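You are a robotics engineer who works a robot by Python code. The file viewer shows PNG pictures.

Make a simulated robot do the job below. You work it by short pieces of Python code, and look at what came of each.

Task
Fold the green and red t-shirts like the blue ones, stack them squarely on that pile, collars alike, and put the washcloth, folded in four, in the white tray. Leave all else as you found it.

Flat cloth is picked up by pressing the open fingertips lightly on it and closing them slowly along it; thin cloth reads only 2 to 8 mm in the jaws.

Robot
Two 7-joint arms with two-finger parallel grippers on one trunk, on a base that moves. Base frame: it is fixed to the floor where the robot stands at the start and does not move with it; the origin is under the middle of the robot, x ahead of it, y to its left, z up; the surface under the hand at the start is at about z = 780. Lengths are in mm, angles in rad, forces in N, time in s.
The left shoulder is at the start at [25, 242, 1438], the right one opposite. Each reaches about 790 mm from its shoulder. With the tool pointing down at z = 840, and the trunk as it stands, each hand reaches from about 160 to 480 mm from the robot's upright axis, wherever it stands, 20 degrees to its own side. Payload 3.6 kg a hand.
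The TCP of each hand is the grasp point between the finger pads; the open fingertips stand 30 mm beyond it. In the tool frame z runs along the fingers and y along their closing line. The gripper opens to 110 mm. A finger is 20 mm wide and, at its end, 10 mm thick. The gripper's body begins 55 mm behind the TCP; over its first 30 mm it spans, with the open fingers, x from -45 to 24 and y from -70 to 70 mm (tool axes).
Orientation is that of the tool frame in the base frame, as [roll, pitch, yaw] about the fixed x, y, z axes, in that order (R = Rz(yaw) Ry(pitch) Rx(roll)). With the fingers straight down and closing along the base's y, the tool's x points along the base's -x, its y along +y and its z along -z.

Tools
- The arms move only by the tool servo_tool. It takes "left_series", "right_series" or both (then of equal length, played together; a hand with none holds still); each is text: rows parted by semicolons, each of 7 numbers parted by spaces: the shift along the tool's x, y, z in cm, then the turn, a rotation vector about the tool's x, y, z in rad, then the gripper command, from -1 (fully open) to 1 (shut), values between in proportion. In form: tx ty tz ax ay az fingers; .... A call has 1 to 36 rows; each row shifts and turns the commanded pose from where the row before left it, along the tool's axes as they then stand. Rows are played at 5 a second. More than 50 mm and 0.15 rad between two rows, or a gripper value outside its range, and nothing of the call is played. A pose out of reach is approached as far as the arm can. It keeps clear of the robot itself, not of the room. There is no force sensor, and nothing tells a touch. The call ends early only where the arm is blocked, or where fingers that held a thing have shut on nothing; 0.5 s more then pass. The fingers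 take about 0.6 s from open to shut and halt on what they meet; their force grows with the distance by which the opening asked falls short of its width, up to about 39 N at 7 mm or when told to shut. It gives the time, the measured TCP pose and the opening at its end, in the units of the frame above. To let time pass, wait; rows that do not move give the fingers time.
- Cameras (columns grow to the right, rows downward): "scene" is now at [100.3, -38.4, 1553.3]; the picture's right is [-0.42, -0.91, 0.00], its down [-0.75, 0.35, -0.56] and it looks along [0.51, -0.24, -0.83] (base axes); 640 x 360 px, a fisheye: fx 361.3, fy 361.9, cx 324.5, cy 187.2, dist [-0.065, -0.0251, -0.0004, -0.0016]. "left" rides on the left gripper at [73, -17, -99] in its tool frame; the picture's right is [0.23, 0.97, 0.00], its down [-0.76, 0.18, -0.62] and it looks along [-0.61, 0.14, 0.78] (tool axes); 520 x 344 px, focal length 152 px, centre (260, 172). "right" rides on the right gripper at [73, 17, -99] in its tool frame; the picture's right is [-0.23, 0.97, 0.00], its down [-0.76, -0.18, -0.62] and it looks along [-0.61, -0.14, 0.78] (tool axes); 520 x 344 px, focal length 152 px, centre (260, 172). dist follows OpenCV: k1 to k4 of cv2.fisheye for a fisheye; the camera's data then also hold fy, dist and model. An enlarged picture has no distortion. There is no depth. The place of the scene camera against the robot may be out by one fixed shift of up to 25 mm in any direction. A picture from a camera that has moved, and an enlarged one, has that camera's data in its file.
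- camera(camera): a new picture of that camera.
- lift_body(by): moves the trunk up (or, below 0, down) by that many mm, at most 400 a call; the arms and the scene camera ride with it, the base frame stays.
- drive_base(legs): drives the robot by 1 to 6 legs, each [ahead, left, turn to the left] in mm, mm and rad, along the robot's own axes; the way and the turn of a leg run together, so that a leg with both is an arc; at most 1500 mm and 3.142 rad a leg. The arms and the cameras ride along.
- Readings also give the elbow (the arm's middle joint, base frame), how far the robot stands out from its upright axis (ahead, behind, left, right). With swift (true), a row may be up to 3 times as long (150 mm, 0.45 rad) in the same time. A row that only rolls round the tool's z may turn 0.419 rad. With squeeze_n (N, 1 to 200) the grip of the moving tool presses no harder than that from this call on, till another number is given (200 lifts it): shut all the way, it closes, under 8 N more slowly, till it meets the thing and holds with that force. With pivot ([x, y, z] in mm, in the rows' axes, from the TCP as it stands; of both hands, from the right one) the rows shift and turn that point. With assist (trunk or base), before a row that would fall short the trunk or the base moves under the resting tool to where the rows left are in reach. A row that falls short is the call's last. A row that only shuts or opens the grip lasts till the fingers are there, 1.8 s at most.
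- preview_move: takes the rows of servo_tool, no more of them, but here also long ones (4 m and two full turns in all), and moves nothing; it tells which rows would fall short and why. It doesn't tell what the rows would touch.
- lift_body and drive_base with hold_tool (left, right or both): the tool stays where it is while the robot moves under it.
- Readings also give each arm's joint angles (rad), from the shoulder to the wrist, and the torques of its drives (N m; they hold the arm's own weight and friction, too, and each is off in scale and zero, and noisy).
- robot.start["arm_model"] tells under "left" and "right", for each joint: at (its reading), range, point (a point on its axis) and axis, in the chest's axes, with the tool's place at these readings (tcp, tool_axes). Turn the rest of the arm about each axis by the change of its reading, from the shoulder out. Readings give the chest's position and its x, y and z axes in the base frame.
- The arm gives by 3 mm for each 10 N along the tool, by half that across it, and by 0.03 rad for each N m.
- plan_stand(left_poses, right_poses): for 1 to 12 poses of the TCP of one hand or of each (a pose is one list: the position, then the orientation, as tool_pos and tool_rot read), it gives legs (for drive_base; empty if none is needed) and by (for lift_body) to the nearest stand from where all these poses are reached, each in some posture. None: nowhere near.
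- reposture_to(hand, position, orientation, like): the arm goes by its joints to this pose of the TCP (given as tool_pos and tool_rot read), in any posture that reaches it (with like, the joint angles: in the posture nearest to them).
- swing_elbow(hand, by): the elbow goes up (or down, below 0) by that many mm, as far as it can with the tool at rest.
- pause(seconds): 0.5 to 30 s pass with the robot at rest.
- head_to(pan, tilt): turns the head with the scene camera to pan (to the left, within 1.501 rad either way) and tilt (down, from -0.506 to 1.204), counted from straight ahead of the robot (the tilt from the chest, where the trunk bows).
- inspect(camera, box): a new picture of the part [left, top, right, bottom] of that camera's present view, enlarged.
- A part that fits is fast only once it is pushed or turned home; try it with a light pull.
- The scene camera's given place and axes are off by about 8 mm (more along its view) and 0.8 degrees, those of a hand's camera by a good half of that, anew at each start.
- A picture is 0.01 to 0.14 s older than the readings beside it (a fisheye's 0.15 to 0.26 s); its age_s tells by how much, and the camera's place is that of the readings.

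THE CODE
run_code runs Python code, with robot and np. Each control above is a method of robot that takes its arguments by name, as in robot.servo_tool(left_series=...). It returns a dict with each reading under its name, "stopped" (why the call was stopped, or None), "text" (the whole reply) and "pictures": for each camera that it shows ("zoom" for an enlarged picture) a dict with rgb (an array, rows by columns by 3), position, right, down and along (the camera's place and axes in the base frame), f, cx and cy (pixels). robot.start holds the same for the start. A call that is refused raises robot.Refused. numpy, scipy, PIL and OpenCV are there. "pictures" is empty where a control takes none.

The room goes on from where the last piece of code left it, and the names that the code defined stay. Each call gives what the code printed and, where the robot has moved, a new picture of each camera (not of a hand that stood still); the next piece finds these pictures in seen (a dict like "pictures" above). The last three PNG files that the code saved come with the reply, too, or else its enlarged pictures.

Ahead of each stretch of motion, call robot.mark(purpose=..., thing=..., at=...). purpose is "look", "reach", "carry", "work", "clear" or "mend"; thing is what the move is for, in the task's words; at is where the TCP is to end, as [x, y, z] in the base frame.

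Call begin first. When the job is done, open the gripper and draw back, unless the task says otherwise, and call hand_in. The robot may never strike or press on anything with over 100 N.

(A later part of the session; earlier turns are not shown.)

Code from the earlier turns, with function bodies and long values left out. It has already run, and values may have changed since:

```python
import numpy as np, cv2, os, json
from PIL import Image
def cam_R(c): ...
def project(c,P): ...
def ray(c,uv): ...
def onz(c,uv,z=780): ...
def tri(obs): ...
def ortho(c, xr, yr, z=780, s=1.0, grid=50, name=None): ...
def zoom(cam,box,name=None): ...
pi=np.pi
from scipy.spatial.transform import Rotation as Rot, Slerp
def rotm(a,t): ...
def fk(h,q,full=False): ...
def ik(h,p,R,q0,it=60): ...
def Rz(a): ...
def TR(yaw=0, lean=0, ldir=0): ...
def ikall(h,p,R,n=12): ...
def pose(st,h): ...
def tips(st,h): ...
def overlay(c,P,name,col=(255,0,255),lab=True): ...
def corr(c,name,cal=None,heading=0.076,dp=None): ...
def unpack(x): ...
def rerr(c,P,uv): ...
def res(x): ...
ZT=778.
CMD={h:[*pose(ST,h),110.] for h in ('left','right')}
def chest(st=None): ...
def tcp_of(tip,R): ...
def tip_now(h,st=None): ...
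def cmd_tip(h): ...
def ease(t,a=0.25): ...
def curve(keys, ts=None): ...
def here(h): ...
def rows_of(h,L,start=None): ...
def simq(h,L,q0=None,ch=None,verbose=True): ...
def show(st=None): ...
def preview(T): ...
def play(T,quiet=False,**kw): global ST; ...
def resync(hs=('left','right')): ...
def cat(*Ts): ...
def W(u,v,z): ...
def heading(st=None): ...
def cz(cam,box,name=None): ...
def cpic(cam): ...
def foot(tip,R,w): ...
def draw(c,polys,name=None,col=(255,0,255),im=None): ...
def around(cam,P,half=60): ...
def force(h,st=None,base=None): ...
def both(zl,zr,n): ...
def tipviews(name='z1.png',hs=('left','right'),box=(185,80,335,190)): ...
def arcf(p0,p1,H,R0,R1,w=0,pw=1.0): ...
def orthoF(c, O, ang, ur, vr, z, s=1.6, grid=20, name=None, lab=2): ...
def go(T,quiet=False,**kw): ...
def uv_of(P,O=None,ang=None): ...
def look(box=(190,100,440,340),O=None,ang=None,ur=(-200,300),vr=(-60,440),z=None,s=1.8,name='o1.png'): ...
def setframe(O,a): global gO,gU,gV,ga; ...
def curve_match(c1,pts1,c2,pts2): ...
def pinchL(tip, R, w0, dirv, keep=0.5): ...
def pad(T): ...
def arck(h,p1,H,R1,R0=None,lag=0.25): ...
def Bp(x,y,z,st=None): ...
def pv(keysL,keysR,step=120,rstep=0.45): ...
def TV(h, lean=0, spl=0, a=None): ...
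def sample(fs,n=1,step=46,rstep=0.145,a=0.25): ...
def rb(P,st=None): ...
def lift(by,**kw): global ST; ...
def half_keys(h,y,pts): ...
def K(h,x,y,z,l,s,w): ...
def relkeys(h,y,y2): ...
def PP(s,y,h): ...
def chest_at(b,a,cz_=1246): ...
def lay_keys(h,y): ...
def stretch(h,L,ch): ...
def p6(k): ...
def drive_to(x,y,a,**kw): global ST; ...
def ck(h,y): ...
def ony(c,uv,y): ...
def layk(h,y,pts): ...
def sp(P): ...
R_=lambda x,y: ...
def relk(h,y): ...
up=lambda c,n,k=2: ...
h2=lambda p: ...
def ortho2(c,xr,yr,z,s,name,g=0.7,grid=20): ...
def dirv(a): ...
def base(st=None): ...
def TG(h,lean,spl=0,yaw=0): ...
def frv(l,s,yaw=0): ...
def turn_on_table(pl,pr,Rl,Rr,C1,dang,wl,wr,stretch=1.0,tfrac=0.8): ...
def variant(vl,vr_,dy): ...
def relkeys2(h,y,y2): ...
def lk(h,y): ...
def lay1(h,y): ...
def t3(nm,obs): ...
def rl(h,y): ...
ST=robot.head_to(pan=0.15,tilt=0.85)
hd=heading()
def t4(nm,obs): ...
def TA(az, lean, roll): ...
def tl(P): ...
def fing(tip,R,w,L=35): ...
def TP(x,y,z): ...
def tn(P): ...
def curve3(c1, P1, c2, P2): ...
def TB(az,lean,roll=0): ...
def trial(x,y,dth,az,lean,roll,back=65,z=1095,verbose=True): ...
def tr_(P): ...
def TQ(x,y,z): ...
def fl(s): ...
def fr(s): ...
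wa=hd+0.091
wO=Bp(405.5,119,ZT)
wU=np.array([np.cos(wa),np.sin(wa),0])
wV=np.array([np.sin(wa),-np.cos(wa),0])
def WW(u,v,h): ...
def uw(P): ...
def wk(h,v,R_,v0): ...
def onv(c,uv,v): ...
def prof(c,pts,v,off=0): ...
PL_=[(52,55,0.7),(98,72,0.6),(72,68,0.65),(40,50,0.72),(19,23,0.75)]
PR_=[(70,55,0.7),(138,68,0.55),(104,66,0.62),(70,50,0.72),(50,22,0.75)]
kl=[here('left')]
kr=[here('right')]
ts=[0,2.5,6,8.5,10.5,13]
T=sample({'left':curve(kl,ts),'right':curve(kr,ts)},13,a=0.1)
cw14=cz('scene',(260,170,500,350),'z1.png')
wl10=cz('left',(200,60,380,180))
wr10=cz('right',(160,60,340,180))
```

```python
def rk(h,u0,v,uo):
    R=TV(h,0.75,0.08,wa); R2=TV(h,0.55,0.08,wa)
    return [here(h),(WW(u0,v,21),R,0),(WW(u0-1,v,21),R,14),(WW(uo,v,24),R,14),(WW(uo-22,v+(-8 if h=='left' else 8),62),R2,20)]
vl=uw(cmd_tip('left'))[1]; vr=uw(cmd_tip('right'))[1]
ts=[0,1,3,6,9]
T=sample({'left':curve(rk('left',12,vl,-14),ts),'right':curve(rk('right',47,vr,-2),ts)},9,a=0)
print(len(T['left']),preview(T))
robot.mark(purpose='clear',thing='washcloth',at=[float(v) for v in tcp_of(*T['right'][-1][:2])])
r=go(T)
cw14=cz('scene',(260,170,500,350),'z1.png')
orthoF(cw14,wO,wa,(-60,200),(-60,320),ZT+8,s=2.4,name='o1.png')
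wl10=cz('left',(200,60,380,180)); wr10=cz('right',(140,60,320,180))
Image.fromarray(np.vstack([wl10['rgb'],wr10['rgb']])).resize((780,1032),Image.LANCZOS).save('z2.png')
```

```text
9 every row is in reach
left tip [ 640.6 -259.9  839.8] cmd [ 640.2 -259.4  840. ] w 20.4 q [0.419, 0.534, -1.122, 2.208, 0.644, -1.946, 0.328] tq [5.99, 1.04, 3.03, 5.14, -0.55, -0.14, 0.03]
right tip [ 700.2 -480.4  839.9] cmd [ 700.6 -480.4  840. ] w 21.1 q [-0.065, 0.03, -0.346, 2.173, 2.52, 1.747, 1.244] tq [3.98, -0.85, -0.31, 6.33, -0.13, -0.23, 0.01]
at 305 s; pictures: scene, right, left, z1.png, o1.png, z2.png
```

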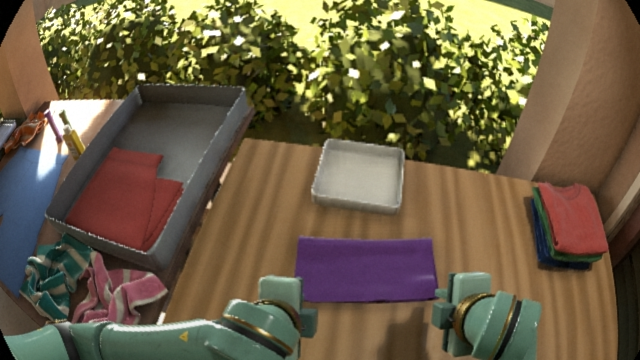

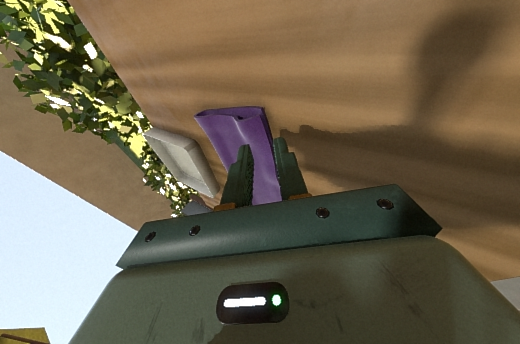

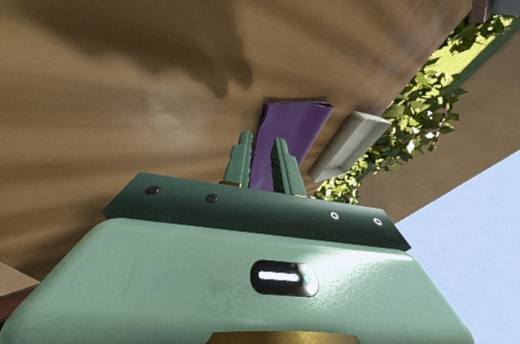

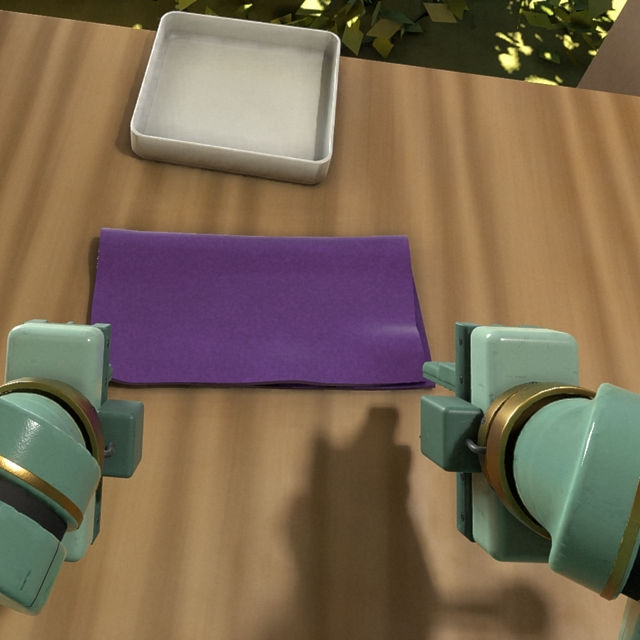

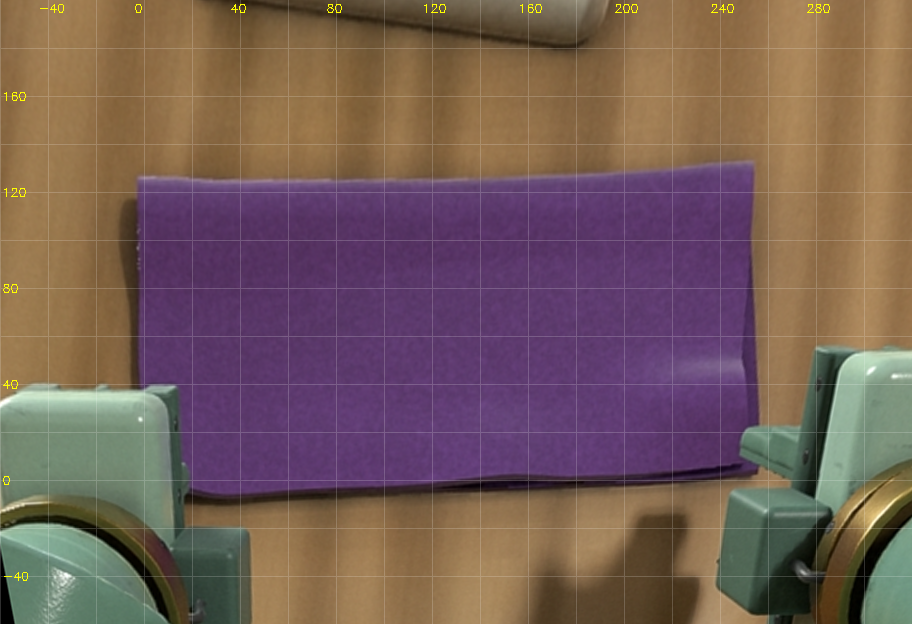

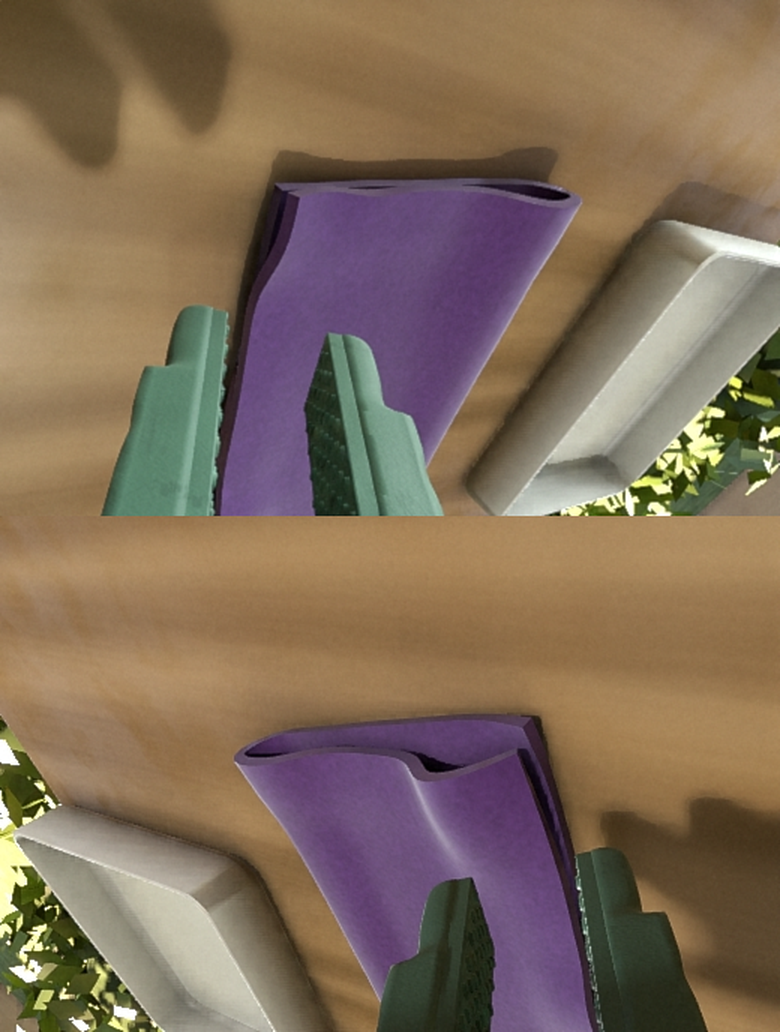

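```python
def TS(h,side,fw=0.12):
    # closing along the strip, camera on the far side; side>0: tips point left; fw: tips point away
    return rotm(wU,side)@TR(wa+(pi if h=='right' else -pi),fw,wa)
print(TS('right',0.3).round(2))
for side,fw in [(-0.11,0.12),(-0.11,0.2),(-0.05,0.15)]:
    Rp=TS('right',side,fw); pp=WW(54,10,5)
    Rm=Slerp([0,1],Rot.from_matrix([CMD['right'][1],Rp]))(0.6).as_matrix()
    kr=[here('right'),(WW(30,120,95),Rm,32),(pp+[0,0,45],Rp,38),(pp,Rp,38)]
    RLw=TS('left',-0.1,0.2); 
    kl=[here('left'),(WW(-20,-110,130),Slerp([0,1],Rot.from_matrix([CMD['left'][1],RLw]))(0.55).as_matrix(),30),(WW(10,-170,150),RLw,40),(WW(10,-170,150),RLw,40)]
    ts=[0,6,11,14]
    T=sample({'left':curve(kl,ts),'right':curve(kr,ts)},14,a=0.15)
    print(side,fw,len(T['left']),preview(T)[:250]); simq('right',T['right']); simq('left',T['left'])
```

```text
[[ 0.98  0.2   0.05]
 [ 0.18 -0.93  0.31]
 [ 0.11 -0.3  -0.95]]
-0.11 0.12 19 right hand would fall short: row 14, 17, 18 (row 14: the arm would meet the robot's body; short by 7.0 mm and 0.052 rad; another posture of the arm reaches the last pose; with assist the robot looks for a place from which the rows are in reach)
right worst 22.9 min [-0.04 -0.34 -0.97  0.95  2.48  1.77  0.21] max [ 0.83  0.09 -0.36  2.16  2.69  2.3   1.22] end [ 0.74 -0.34 -0.94  0.95  2.69  1.87  0.25]
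left worst 0.0 min [ 0.42  0.55 -1.12  2.21  0.67 -1.95 -1.6 ] max [ 0.87  1.21 -1.02  2.4   1.6  -1.54  0.31] end [ 0.87  1.2  -1.03  2.21  1.6  -1.64 -1.6 ]
-0.11 0.2 19 right hand would fall short: row 17, 18 (row 17: the arm would meet the robot's body; short by 8.0 mm and 0.0 rad; another posture of the arm reaches the last pose; with assist the robot looks for a place from which the rows are in reach)
right worst 2.3 min [-0.04 -0.37 -1.07  0.83  2.46  1.77  0.25] max [ 0.83  0.09 -0.36  2.17  2.83  2.28  1.22] end [ 0.82 -0.37 -1.07  0.83  2.83  1.77  0.38]
left worst 0.0 min [ 0.42  0.55 -1.12  2.21  0.67 -1.95 -1.6 ] max [ 0.87  1.21 -1.02  2.4   1.6  -1.54  0.31] end [ 0.87  1.2  -1.03  2.21  1.6  -1.64 -1.6 ]
-0.05 0.15 19 right hand would fall short: row 17, 18 (row 17: the arm would meet the robot's body; short by 9.0 mm and 0.0 rad; another posture of the arm reaches the last pose; with assist the robot looks for a place from which the rows are in reach)
right worst 2.4 min [-0.04 -0.37 -0.96  0.85  2.49  1.77  0.23] max [ 0.82  0.09 -0.35  2.17  2.8   2.25  1.22] end [ 0.78 -0.37 -0.95  0.85  2.8   1.78  0.3 ]
left worst 0.0 min [ 0.42  0.55 -1.12  2.21  0.67 -1.95 -1.6 ] max [ 0.87  1.21 -1.02  2.4   1.6  -1.54  0.31] end [ 0.87  1.2  -1.03  2.21  1.6  -1.64 -1.6 ]
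at 305 s; pictures: scene
```

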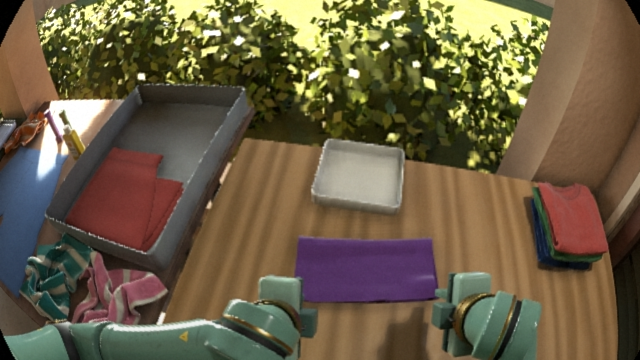

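```python
def TS(h,side,fw=0.12,near=False):
    return rotm(wU,side)@TR(wa if near else wa+(pi if h=='right' else -pi),fw,wa)
def plan2(near,side_end,fw_end,verbose=True):
    Rp=TS('left',-0.11,0.12,near); pp=WW(54,10,5)
    Rm=Slerp([0,1],Rot.from_matrix([CMD['left'][1],Rp]))(0.7).as_matrix()
    kl=[here('left'),(WW(15,8,72),Rm,34),(pp+[0,0,30],Rp,38),(pp,Rp,38)]
    kr=[here('right'),K('right',365,-230,110,0.45,0.12,21),K('right',350,-300,130,0.35,0.15,21),K('right',350,-300,130,0.35,0.15,21)]
    ts=[0,6,10,12.5]
    T=sample({'left':curve(kl,ts),'right':curve(kr,ts)},10,a=0.15)
    ka=[(pp,Rp,0)]+[(WW(54,128-105*np.cos(ph),8+95*np.sin(ph)),TS('left',-0.11+(side_end+0.11)*ph/2.95,0.12+(fw_end-0.12)*ph/2.95,near),0) for ph in (0.5,1.1,1.7,2.3,2.95)]+[(WW(54,268,28),TS('left',side_end-0.1,fw_end,near),16)]
    T2=sample({'left':curve(ka)},10)
    T2['right']=[T['right'][-1]]*len(T2['left'])
    if verbose: print(near,side_end,fw_end,len(T['left']),len(T2['left']),preview(cat(T,T2))[:250]); simq('left',cat(T,T2)['left'])
    return T,pp,Rp
for near in (False,True):
    for se,fe in [(0.15,0.2),(0.3,0.25)]: plan2(near,se,fe)
```

```text
False 0.15 0.2 19 11 left hand would fall short: row 29, 30 (row 29: joint 2 at its end (1 is at the shoulder); short by 20.0 mm and 0.052 rad; the last pose is in reach with the trunk moved by -100.0 mm; with assist the robot looks for a place from which the rows are in
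left worst 60.4 min [ 0.43 -0.27 -1.45  0.79  0.67 -2.   -1.54] max [ 1.16  0.66 -1.12  2.21  1.54 -1.56  0.31] end [ 1.07 -0.27 -1.45  0.91  1.21 -1.59 -1.36]
False 0.3 0.25 19 11 left hand would fall short: row 28, 29, 30 (row 28: joint 2 at its end (1 is at the shoulder); short by 27.0 mm and 0.017 rad; the last pose is in reach with the trunk moved by -150.0 mm; with assist the robot looks for a place from which the rows ar
left worst 37.5 min [ 0.43 -0.36 -1.68  0.76  0.67 -2.09 -1.54] max [ 1.21  0.66 -1.12  2.21  1.55 -1.56  0.31] end [ 1.02 -0.36 -1.38  0.82  1.08 -1.73 -1.36]
True 0.15 0.2 20 11 left hand would fall short: row 30, 31 (row 30: joint 2 at its end (1 is at the shoulder); short by 20.0 mm and 0.052 rad; the last pose is in reach with the trunk moved by -100.0 mm; with assist the robot looks for a place from which the rows are in
left worst 40.0 min [ 0.32 -0.37 -1.44  0.67  0.66 -2.51  0.35] max [ 1.09  0.53 -0.36  2.2   1.23 -1.61  1.75] end [ 1.09 -0.37 -1.44  0.67  1.22 -1.61  1.74]
True 0.3 0.25 20 11 left hand would fall short: row 29, 30, 31 (row 29: joint 2 at its end (1 is at the shoulder); short by 28.0 mm and 0.017 rad; the last pose is in reach with the trunk moved by -150.0 mm; with assist the robot looks for a place from which the rows ar
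left worst 40.4 min [ 0.32 -0.37 -1.57  0.75  0.66 -2.52  0.35] max [ 1.16  0.53 -0.36  2.2   1.38 -1.76  1.86] end [ 0.98 -0.37 -1.31  0.82  1.01 -1.76  1.76]
at 305 s; pictures: scene
```

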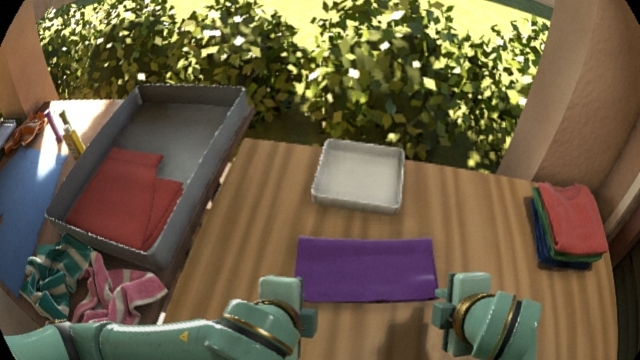

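```python
robot.mark(purpose='reach',thing='washcloth',at=[float(v) for v in WW(54,10,35)])
r=drive_to(290,-474,0.11)
hd=heading(); F3=np.array([np.cos(hd),np.sin(hd),0]); b,a=base(); print(b,a)
cw14=cz('scene',(220,170,460,350),'z1.png')
orthoF(cw14,wO,wa,(-60,200),(-60,320),ZT+8,s=2.4,name='o1.png')
for near in (False,True):
    for se,fe in [(0.2,0.15),(0.35,0.2)]: plan2(near,se,fe)
```

```text
stopped None [289.3, -473.9, 0.111] [326.1, -471.4, 1245.9] 0.111 [420.0, 320.0, 450.0, 300.0]
[ 289.797 -475.443] 0.11092224468852827
False 0.2 0.15 19 11 every row is in reach
left worst 0.0 min [ 0.43 -0.21 -1.49  0.88  0.66 -2.   -1.67] max [ 1.19  0.88 -1.12  2.24  1.61 -1.46  0.3 ] end [ 1.11 -0.21 -1.47  0.88  1.36 -1.73 -1.38]
False 0.35 0.2 19 11 every row is in reach
left worst 0.0 min [ 0.43 -0.36 -1.56  0.67  0.66 -2.09 -1.67] max [ 1.21  0.88 -1.12  2.24  1.63 -1.46  0.3 ] end [ 1.13 -0.36 -1.54  0.67  1.35 -1.79 -1.38]
True 0.2 0.15 20 11 every row is in reach
left worst 0.0 min [ 0.33 -0.31 -1.11  0.88  0.66 -2.67  0.34] max [ 0.86  0.54 -0.39  2.21  1.26 -1.93  1.81] end [ 0.86 -0.31 -0.94  0.88  0.88 -1.93  1.62]
True 0.35 0.2 20 11 every row is in reach
left worst 0.0 min [ 0.33 -0.37 -1.33  0.67  0.66 -2.72  0.34] max [ 1.05  0.54 -0.39  2.21  1.22 -1.86  1.84] end [ 1.05 -0.37 -1.33  0.67  1.15 -1.86  1.73]
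at 307 s; pictures: scene, right, left, z1.png, o1.png
```

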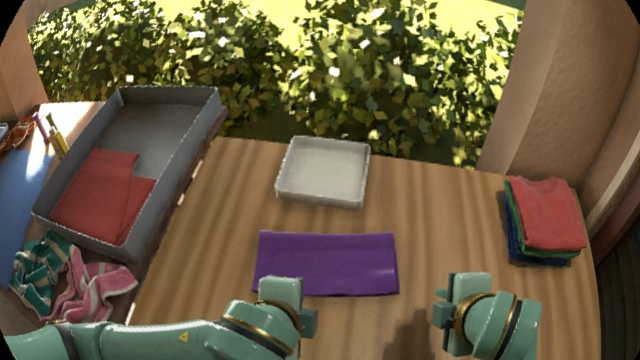

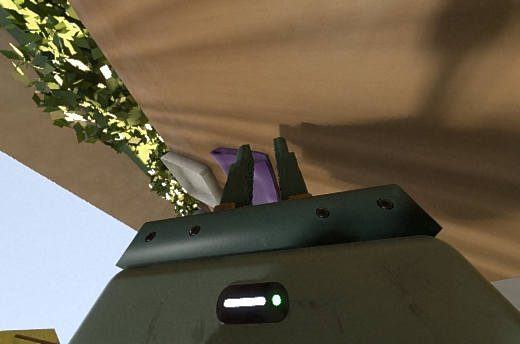

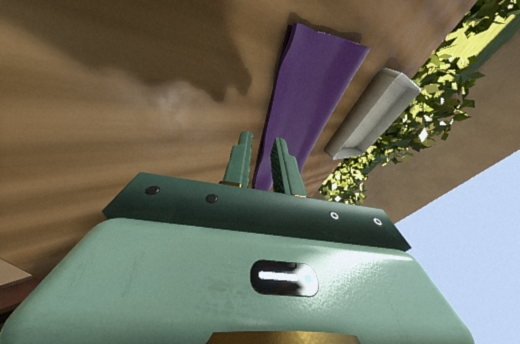

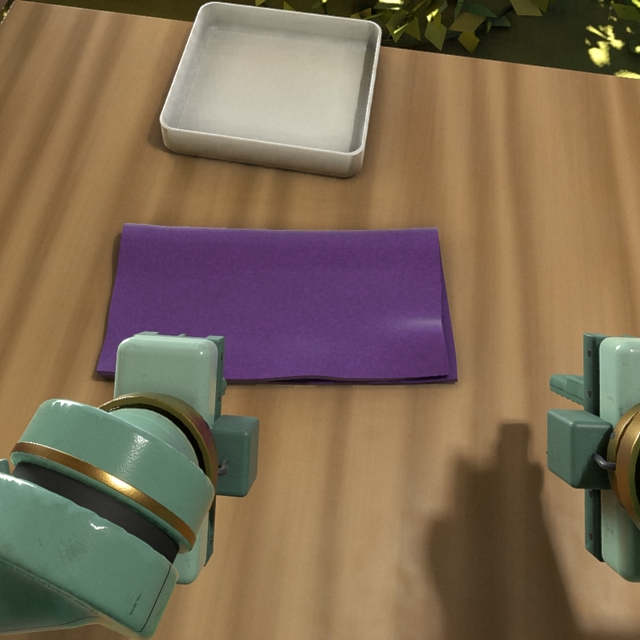

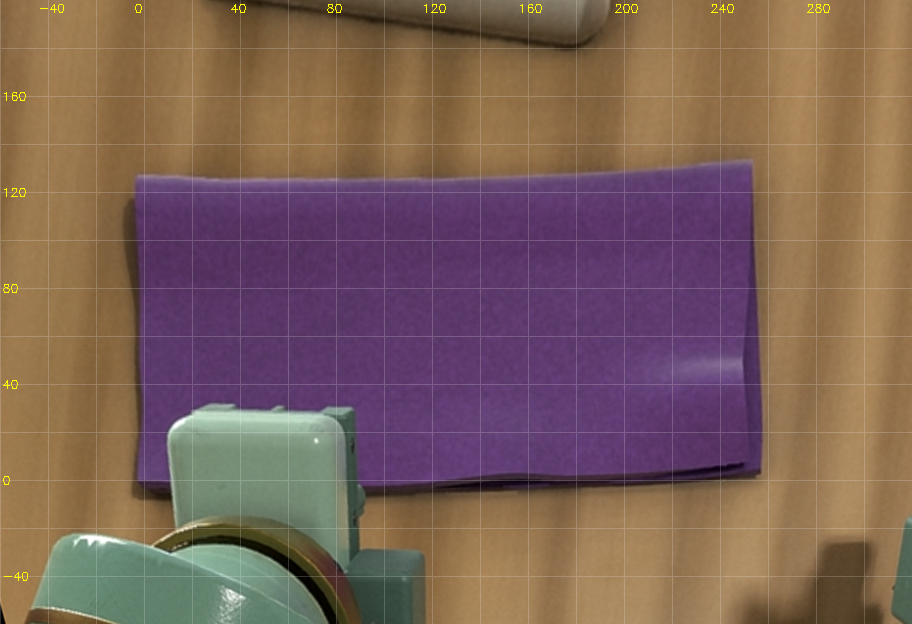

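```python
Rp=TS('left',-0.11,0.1,False); pp=WW(55,9,5.5)
Rm=Slerp([0,1],Rot.from_matrix([CMD['left'][1],Rp]))(0.65).as_matrix()
kl=[here('left'),(WW(18,30,72),Rm,32),(pp+[0,0,28],Rp,38),(pp,Rp,38)]
kr=[here('right'),K('right',365,-210,110,0.45,0.12,21),K('right',350,-255,130,0.35,0.15,21),K('right',350,-255,130,0.35,0.15,21)]
ts=[0,7,11.5,13.5]
T=sample({'left':curve(kl,ts),'right':curve(kr,ts)},10,a=0.12)
print(len(T['left']))
robot.mark(purpose='reach',thing='washcloth',at=[float(v) for v in tcp_of(pp,Rp)])
r=go(T)
cw14=cz('scene',(200,190,380,330),'z1.png')
wl10=cz('left',(170,80,350,200),'z2.png')
```

```text
16
left tip [ 728.7 -236.4  784.1] cmd [ 728.2 -236.   783.5] w 38.5 q [0.876, 0.682, -1.244, 1.637, 1.363, -1.492, -1.691] tq [10.68, 3.83, 5.14, 2.95, -0.11, 0.03, 0.05]
right tip [ 666.8 -690.4  908.1] cmd [ 665.9 -690.1  908. ] w 21.1 q [-0.038, 0.323, 0.047, 2.447, 2.693, 2.423, 0.925] tq [3.87, 3.51, 2.35, 4.75, -0.04, -0.12, 0.07]
at 311 s; pictures: scene, right, left, z1.png, z2.png
```

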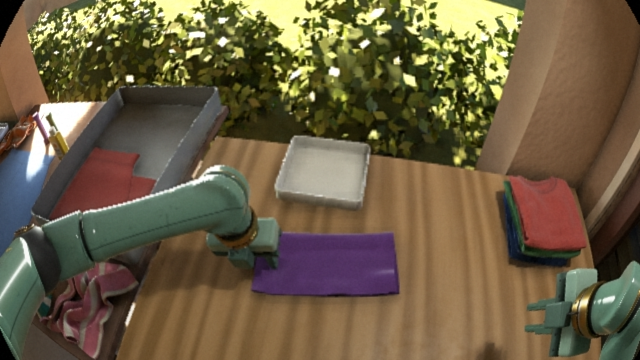

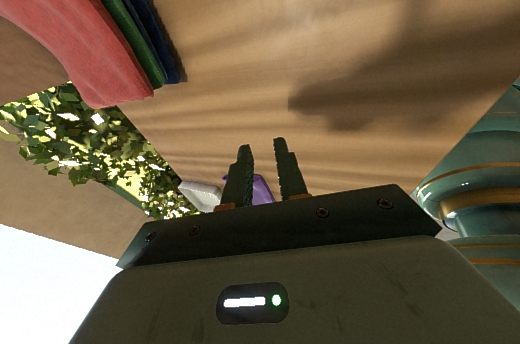

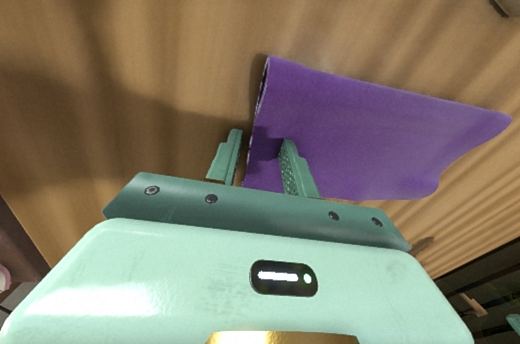

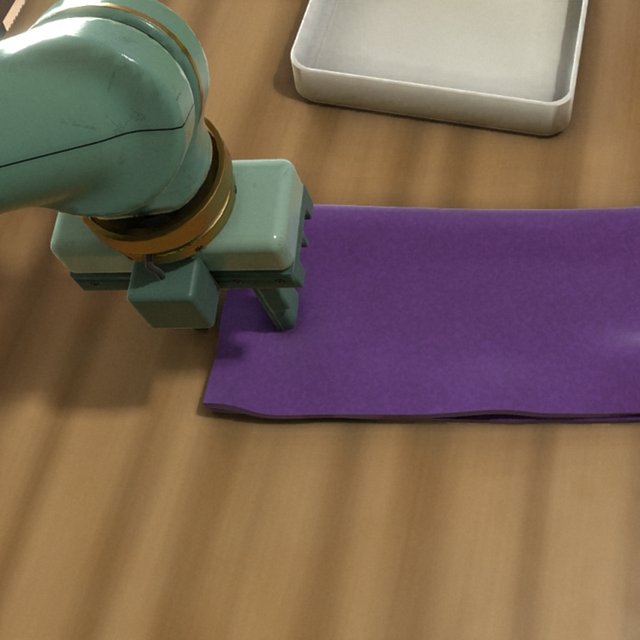

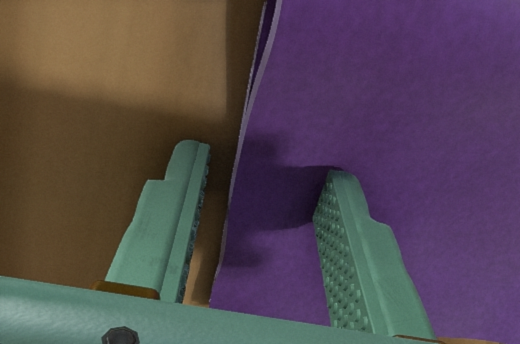

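```python
L=pinchL(pp-[0,0,1.2],Rp,38,wV,0.42)
robot.mark(purpose='reach',thing='washcloth',at=[float(v) for v in tcp_of(L[-1][0],Rp)])
r=go({'left':L})
print(uw(cmd_tip('left')))
wl10=cz('left',(190,70,340,190),'z2.png')
if r and ST['left_width']>2:
    T=sample({'left':curve([here('left'),(WW(55,32,42),TS('left',-0.08,0.1),0)])},3)
    robot.mark(purpose='work',thing='washcloth',at=[float(v) for v in tcp_of(*T['left'][-1][:2])])
    r=go(T)
cw14=cz('scene',(220,190,400,330),'z1.png')
wl11=cz('left',(190,40,400,200),'z3.png')
```

```text
left tip [ 734.8 -250.9  788.6] cmd [ 731.4 -250.8  782.3] w 5.5 q [0.89, 0.646, -1.248, 1.627, 1.356, -1.513, -1.662] tq [4.49, 2.79, 0.91, 1.66, 0.6, 0.09, 0.03]
right tip [ 666.1 -690.   907.7] cmd [ 665.9 -690.1  908. ] w 21.1 q [-0.04, 0.321, 0.045, 2.445, 2.691, 2.421, 0.925] tq [3.89, 3.38, 2.48, 5.33, 0.06, -0.08, -0.01]
[55.  24.1  4.3]
left tip [ 733.6 -258.7  819.5] cmd [ 733.1 -258.5  820. ] w 4.8 q [0.955, 0.644, -1.264, 1.698, 1.438, -1.642, -1.55] tq [12.36, 2.34, 6.2, 2.82, -0.03, 0.08, 0.0]
right tip [ 666.8 -689.6  907.6] cmd [ 665.9 -690.1  908. ] w 21.1 q [-0.038, 0.323, 0.045, 2.447, 2.691, 2.423, 0.925] tq [3.63, 3.18, 2.37, 5.08, 0.1, -0.09, -0.06]
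at 314 s; pictures: scene, left, z2.png, z1.png, z3.png
```

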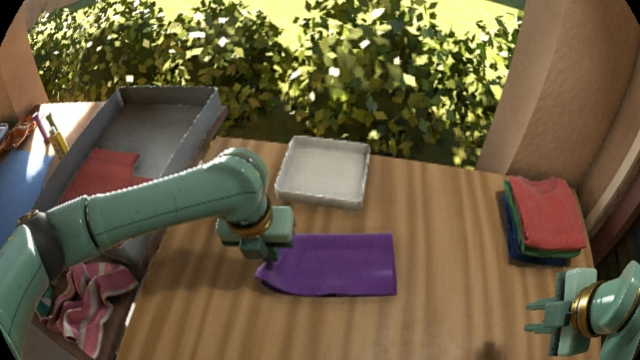

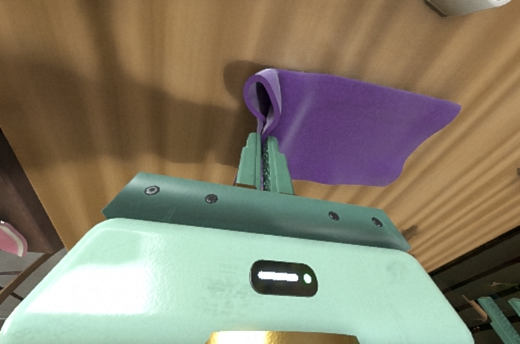

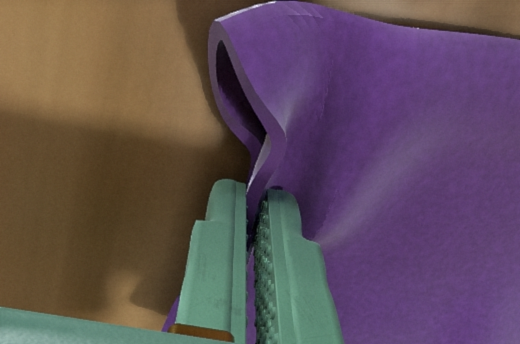

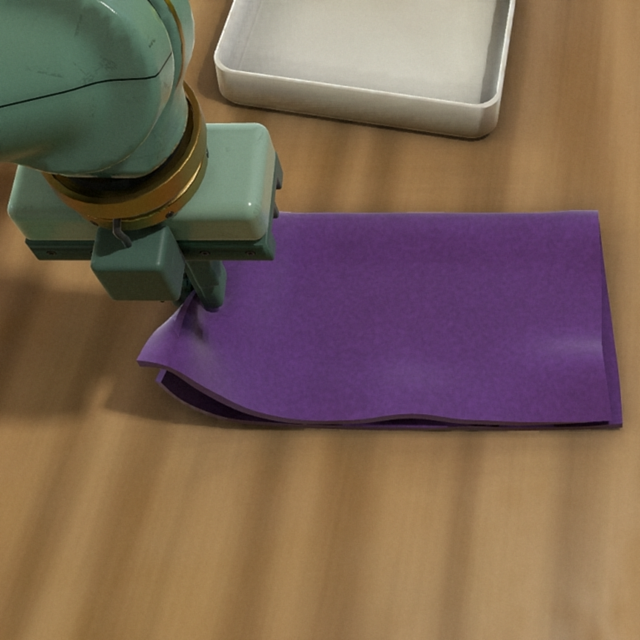

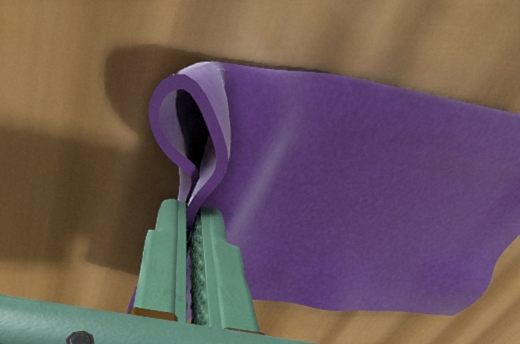

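```python
ka=[here('left')]+[(WW(u,v,h_),TS('left',s_,f_),0) for u,v,h_,s_,f_ in [(56,68,78,0.0,0.1),(57,122,93,0.12,0.11),(58,175,83,0.26,0.12),(59,208,60,0.35,0.13),(59,222,44,0.38,0.13)]]
T=sample({'left':curve(ka)},11,a=0.2)
print(len(T['left']),preview(T))
robot.mark(purpose='work',thing='washcloth',at=[float(v) for v in tcp_of(*T['left'][-1][:2])])
r=go(T)
cw14=cz('scene',(260,190,440,330),'z1.png')
orthoF(cw14,wO,wa,(-60,200),(40,320),ZT+8,s=2.8,name='o1.png')
wl11=cz('left',(130,40,350,200),'z3.png')
```

```text
11 every row is in reach
left tip [ 778.2 -442.9  821.8] cmd [ 777.5 -443.3  822. ] w 4.1 q [1.169, -0.286, -1.545, 0.735, 1.511, -1.995, -1.309] tq [13.68, -3.26, 3.47, 2.07, -0.36, -0.45, 0.01]
right tip [ 666.8 -689.7  907.4] cmd [ 665.9 -690.1  908. ] w 21.1 q [-0.04, 0.321, 0.045, 2.447, 2.691, 2.423, 0.925] tq [3.2, 2.89, 2.72, 4.52, -0.01, -0.09, -0.09]
at 317 s; pictures: scene, left, z1.png, o1.png, z3.png
```

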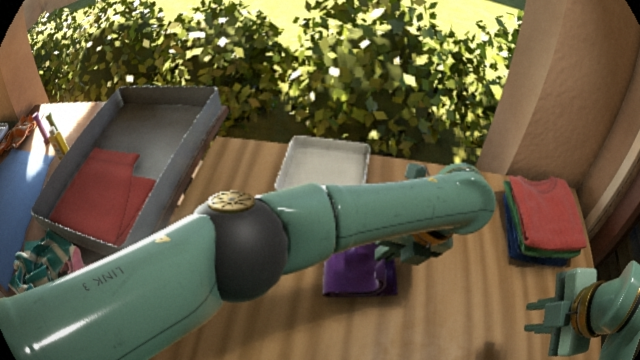

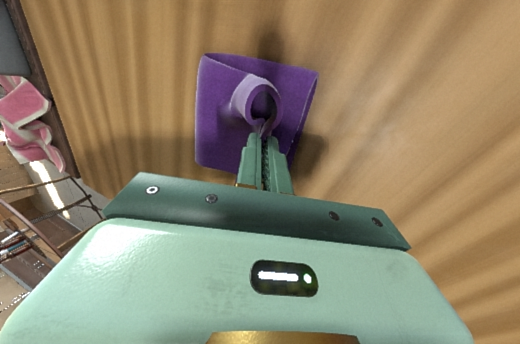

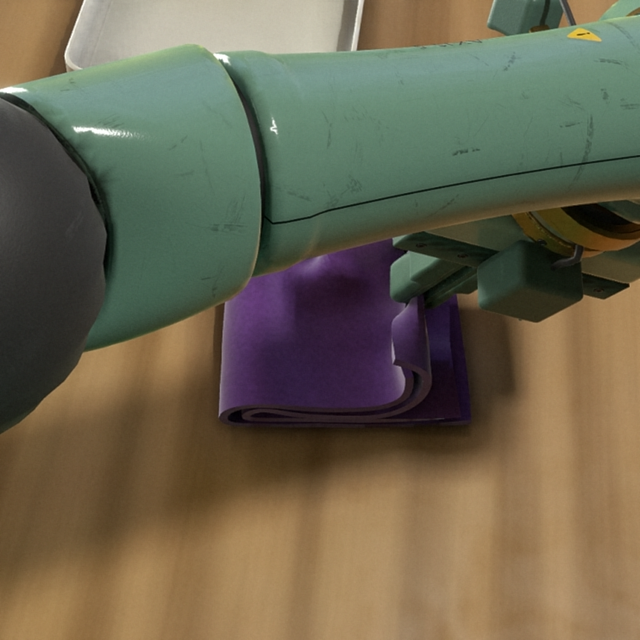

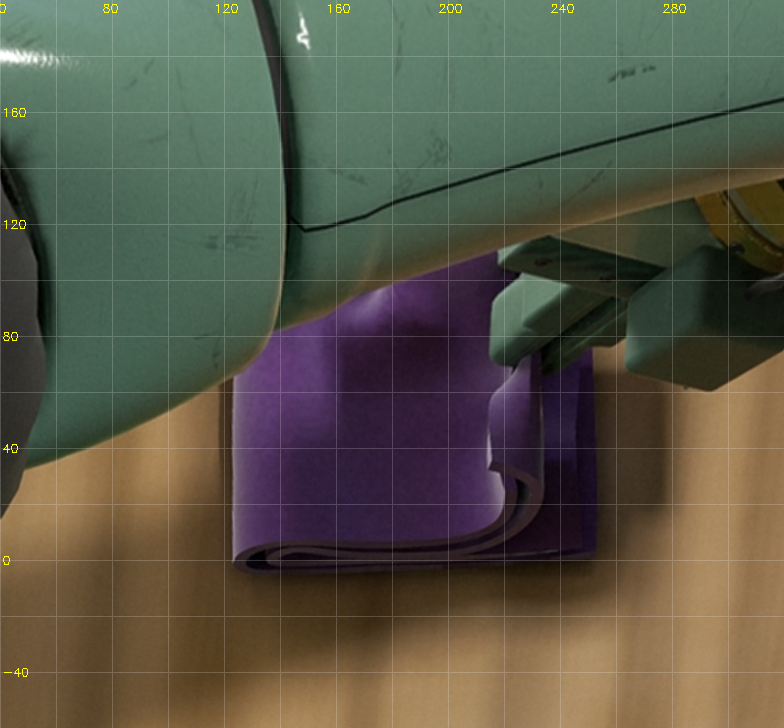

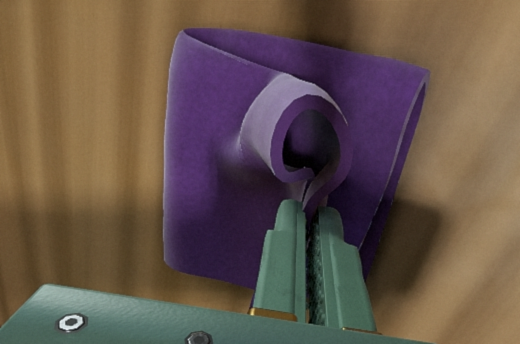

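```python
ka=[here('left'),(WW(59,235,29),TS('left',0.36,0.15),0),(WW(59,238,28),TS('left',0.34,0.16),15),(WW(59,268,29),TS('left',0.26,0.18),15),(WW(58,268,62),TS('left',0.18,0.18),20),(WW(58,200,88),TS('left',0.05,0.14),32),(WW(58,135,72),TS('left',-0.1,0.1),46)]
ts=[0,2,4,7,9,11.5,14]
T=sample({'left':curve(ka,ts)},14,a=0)
print(len(T['left']),preview(T))
robot.mark(purpose='clear',thing='washcloth',at=[float(v) for v in tcp_of(*T['left'][-1][:2])])
r=go(T)
cw14=cz('scene',(270,200,430,320),'z1.png')
orthoF(cw14,wO,wa,(-60,200),(40,320),ZT+12,s=2.8,name='o1.png')
wl11=cz('left',(190,50,390,200),'z3.png')
```

```text
14 every row is in reach
left tip [ 758.9 -358.3  849.7] cmd [ 758.  -358.5  850. ] w 46.2 q [1.101, 0.393, -1.36, 1.583, 1.508, -1.71, -1.368] tq [14.23, 0.18, 5.87, 2.61, -0.03, -0.13, 0.08]
right tip [ 666.8 -689.7  907.5] cmd [ 665.9 -690.1  908. ] w 21.1 q [-0.038, 0.323, 0.045, 2.447, 2.691, 2.423, 0.925] tq [3.99, 3.69, 2.08, 5.33, -0.06, -0.16, 0.05]
at 320 s; pictures: scene, left, z1.png, o1.png, z3.png
```

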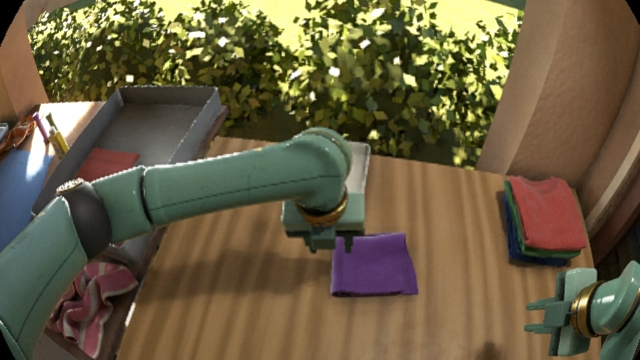

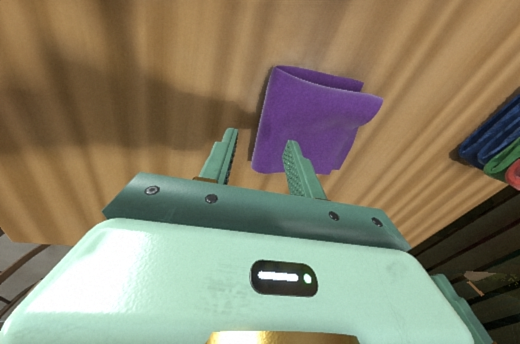

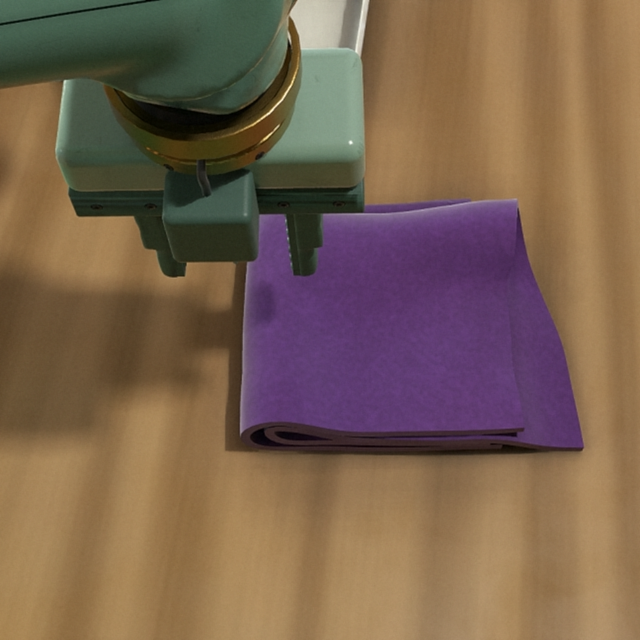

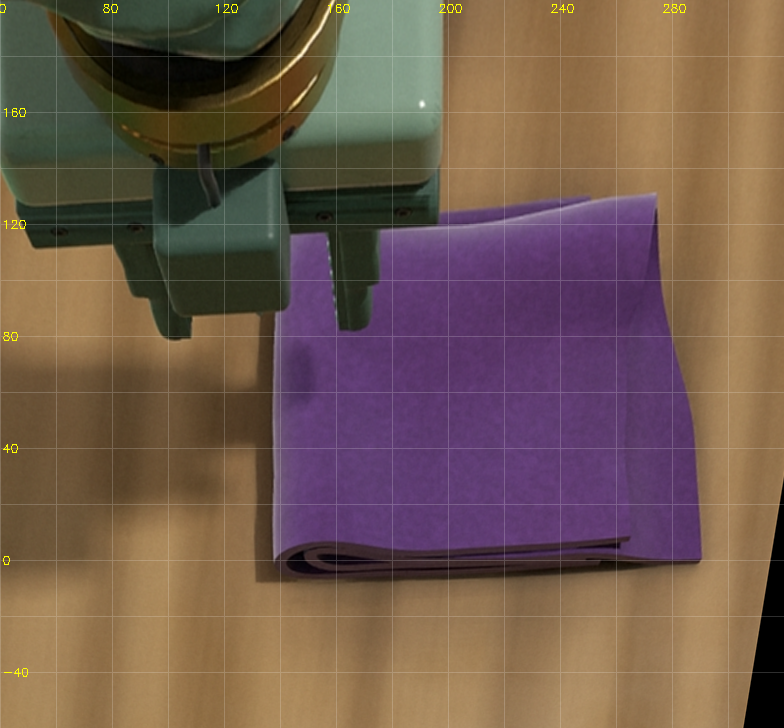

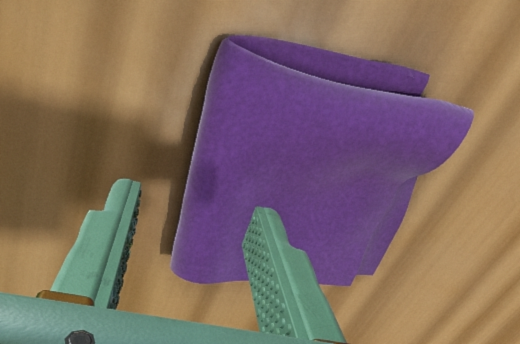

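```python
cw15=cz('scene',(365,228,435,300),'z1.png')
wl12=cz('left',(315,70,395,185),'z2.png')
for nm,o1,o2 in [('inner near corner',(582,447),(373,274)),('outer near corner',(523,430),(350,286)),('tube tip',(517,200),(472,112)),('bottom far',(470,201),(429,75))]:
    P,res=tri([(cw14,o1),(wl11,o2)]); print(nm,uw(P),np.round(res,1))
e=curve3(cw14,[(575,410),(565,355),(548,315),(530,270),(520,230)],wl11,[(373,274),(390,240),(408,200),(418,178),(440,165),(460,142),(472,112)]); print([uw(p) for p in e])
```

```text
inner near corner [  6.  293.8   3. ] [2. 2.]
outer near corner [  4.4 264.1  21.9] [2.1 2.1]
tube tip [119.8 271.1  29.8] [1.3 1.3]
bottom far [130.8 251.8  11.2] [1.6 1.6]
(575, 410) [ 753. -518.  787.] [455.9 -93.5] 0.1
(565, 355) [ 781. -511.  784.] [484.1 -90. ] 0.1
(548, 315) [ 797. -501.  789.] [501.3 -81.5] 0.1
(530, 270) [ 814. -489.  798.] [519.6 -71.6] 0.1
(520, 230) [ 826. -481.  813.] [531.9 -64.4] 0.1
[array([ 19.5, 289.8,   8.9]), array([ 47.9, 289.2,   6.4]), array([ 66. , 282.5,  11.2]), array([ 85.1, 274.6,  20. ]), array([ 98.1, 268.7,  34.7])]
at 320 s; pictures: z1.png, z2.png
```

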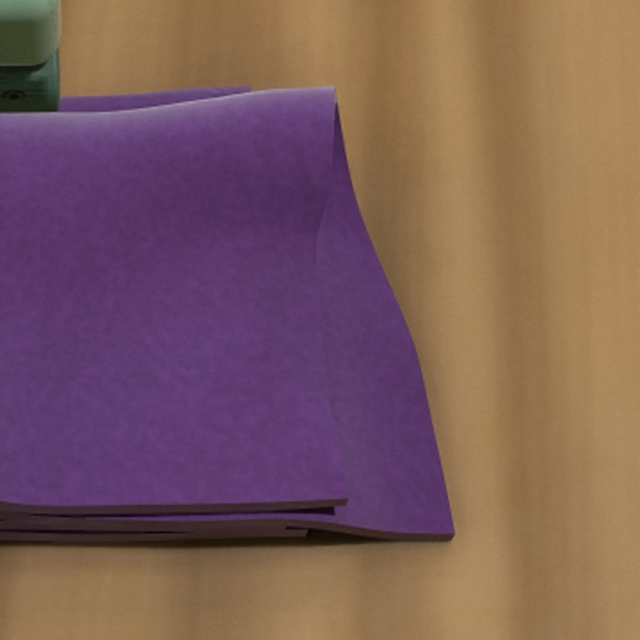

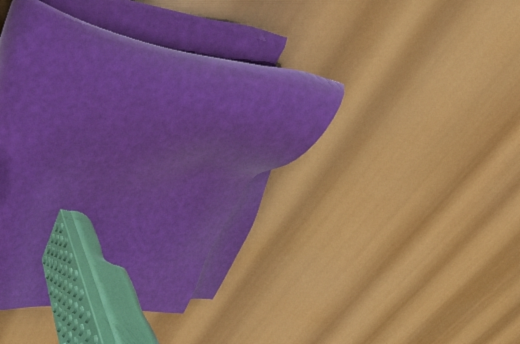

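```python
Rq=TS('right',0.2,0.08); pq=WW(70,268,11)
Rm=Slerp([0,1],Rot.from_matrix([CMD['right'][1],Rq]))(0.7).as_matrix()
kr=[here('right'),(WW(25,350,105),Rm,34),(pq+[0,0,45],Rq,43),(pq,Rq,43)]
RLw=TS('left',-0.12,0.1)
kl=[here('left'),(WW(55,-20,85),RLw,46),(WW(55,-35,85),RLw,46),(WW(55,-35,85),RLw,46)]
ts=[0,7,11.5,14]
T=sample({'left':curve(kl,ts),'right':curve(kr,ts)},10,a=0.12)
# check the later re-fold too
kj=[(pq,Rq,0)]+[(WW(70,v,h_),TS('right',s_,0.08),0) for v,h_,s_ in [(225,55,0.2),(150,88,0.2),(200,65,0.45),(225,30,0.6)]]
T2=sample({'right':curve(kj)},10); T2['left']=[T['left'][-1]]*len(T2['right'])
print(len(T['left']),preview(cat(T,T2)))
robot.mark(purpose='mend',thing='washcloth',at=[float(v) for v in tcp_of(pq,Rq)])
r=go(T)
cw15=cz('scene',(320,210,440,310),'z1.png')
wr12=cz('right',(160,70,340,200),'z2.png')
```

```text
18 every row is in reach
left tip [ 719.3 -192.5  862.4] cmd [ 718.9 -193.   863. ] w 46.2 q [1.023, 0.881, -1.257, 1.833, 1.583, -1.588, -1.653] tq [11.12, 4.48, 6.4, 2.3, -0.06, 0.05, 0.02]
right tip [ 798.8 -485.6  788.5] cmd [ 798.  -485.9  789. ] w 42.5 q [0.534, -0.195, -0.169, 1.295, 2.548, 2.028, -0.527] tq [8.14, -3.05, -0.65, 5.8, 0.12, 0.03, -0.03]
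at 324 s; pictures: scene, right, left, z1.png, z2.png
```

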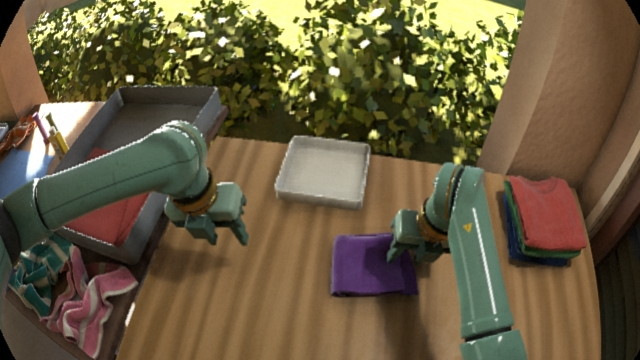

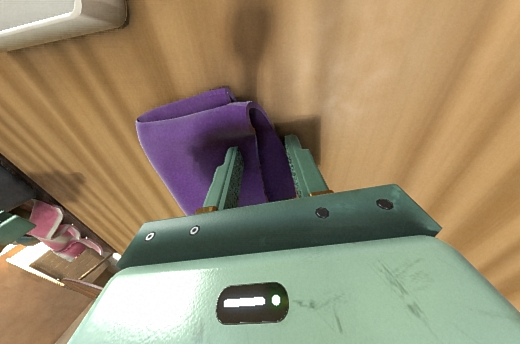

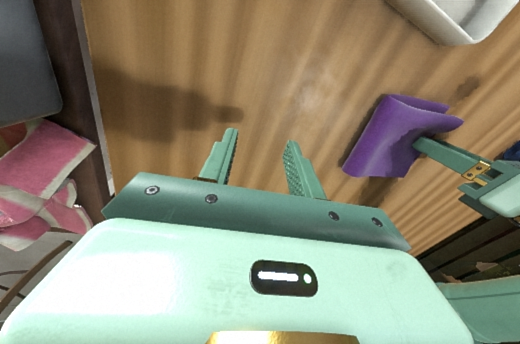

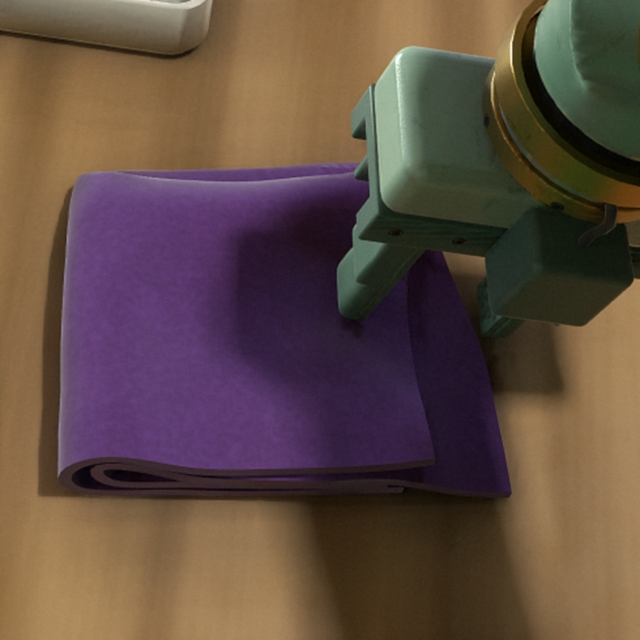

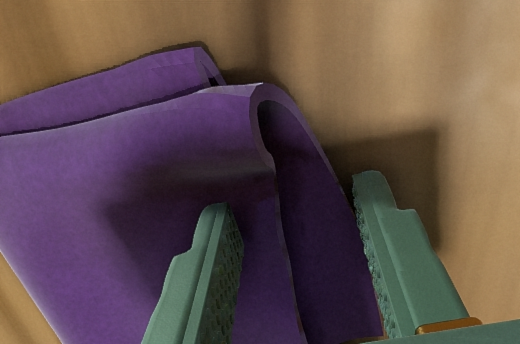

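```python
L=pinchL(pq-[0,0,0.5],Rq,43,-wV,0.45)
robot.mark(purpose='mend',thing='washcloth',at=[float(v) for v in tcp_of(L[-1][0],Rq)])
r=go({'right':L})
print(uw(cmd_tip('right')))
wr12=cz('right',(180,70,340,190),'z2.png')
if r and ST['right_width']>2:
    T=sample({'right':curve([here('right'),(WW(70,237,45),Rq,0)])},3)
    r=go(T)
cw15=cz('scene',(320,210,440,310),'z1.png')
wr13=cz('right',(140,60,340,200),'z3.png')
```

```text
left tip [ 719.2 -192.8  862.4] cmd [ 718.9 -193.   863. ] w 46.2 q [1.023, 0.881, -1.257, 1.833, 1.583, -1.588, -1.653] tq [11.47, 4.62, 6.41, 2.41, -0.03, -0.01, 0.04]
right tip [ 795.8 -468.7  790.7] cmd [ 794.1 -467.9  788.5] w 2.6 q [0.536, -0.229, -0.18, 1.281, 2.531, 2.011, -0.503] tq [7.13, -4.7, -1.77, 4.13, 0.49, 0.11, 0.09]
[ 70.  249.5  10.5]
left tip [ 719.4 -192.5  862.4] cmd [ 718.9 -193.   863. ] w 46.2 q [1.023, 0.881, -1.257, 1.833, 1.583, -1.588, -1.653] tq [11.2, 4.57, 6.39, 2.51, -0.08, 0.02, 0.03]
right tip [ 792.2 -455.2  822.9] cmd [ 791.4 -455.6  823. ] w 2.6 q [0.56, -0.23, -0.237, 1.353, 2.478, 2.152, -0.515] tq [8.9, -4.24, -0.81, 5.57, 0.26, 0.13, -0.01]
at 327 s; pictures: scene, right, z2.png, z1.png, z3.png
```

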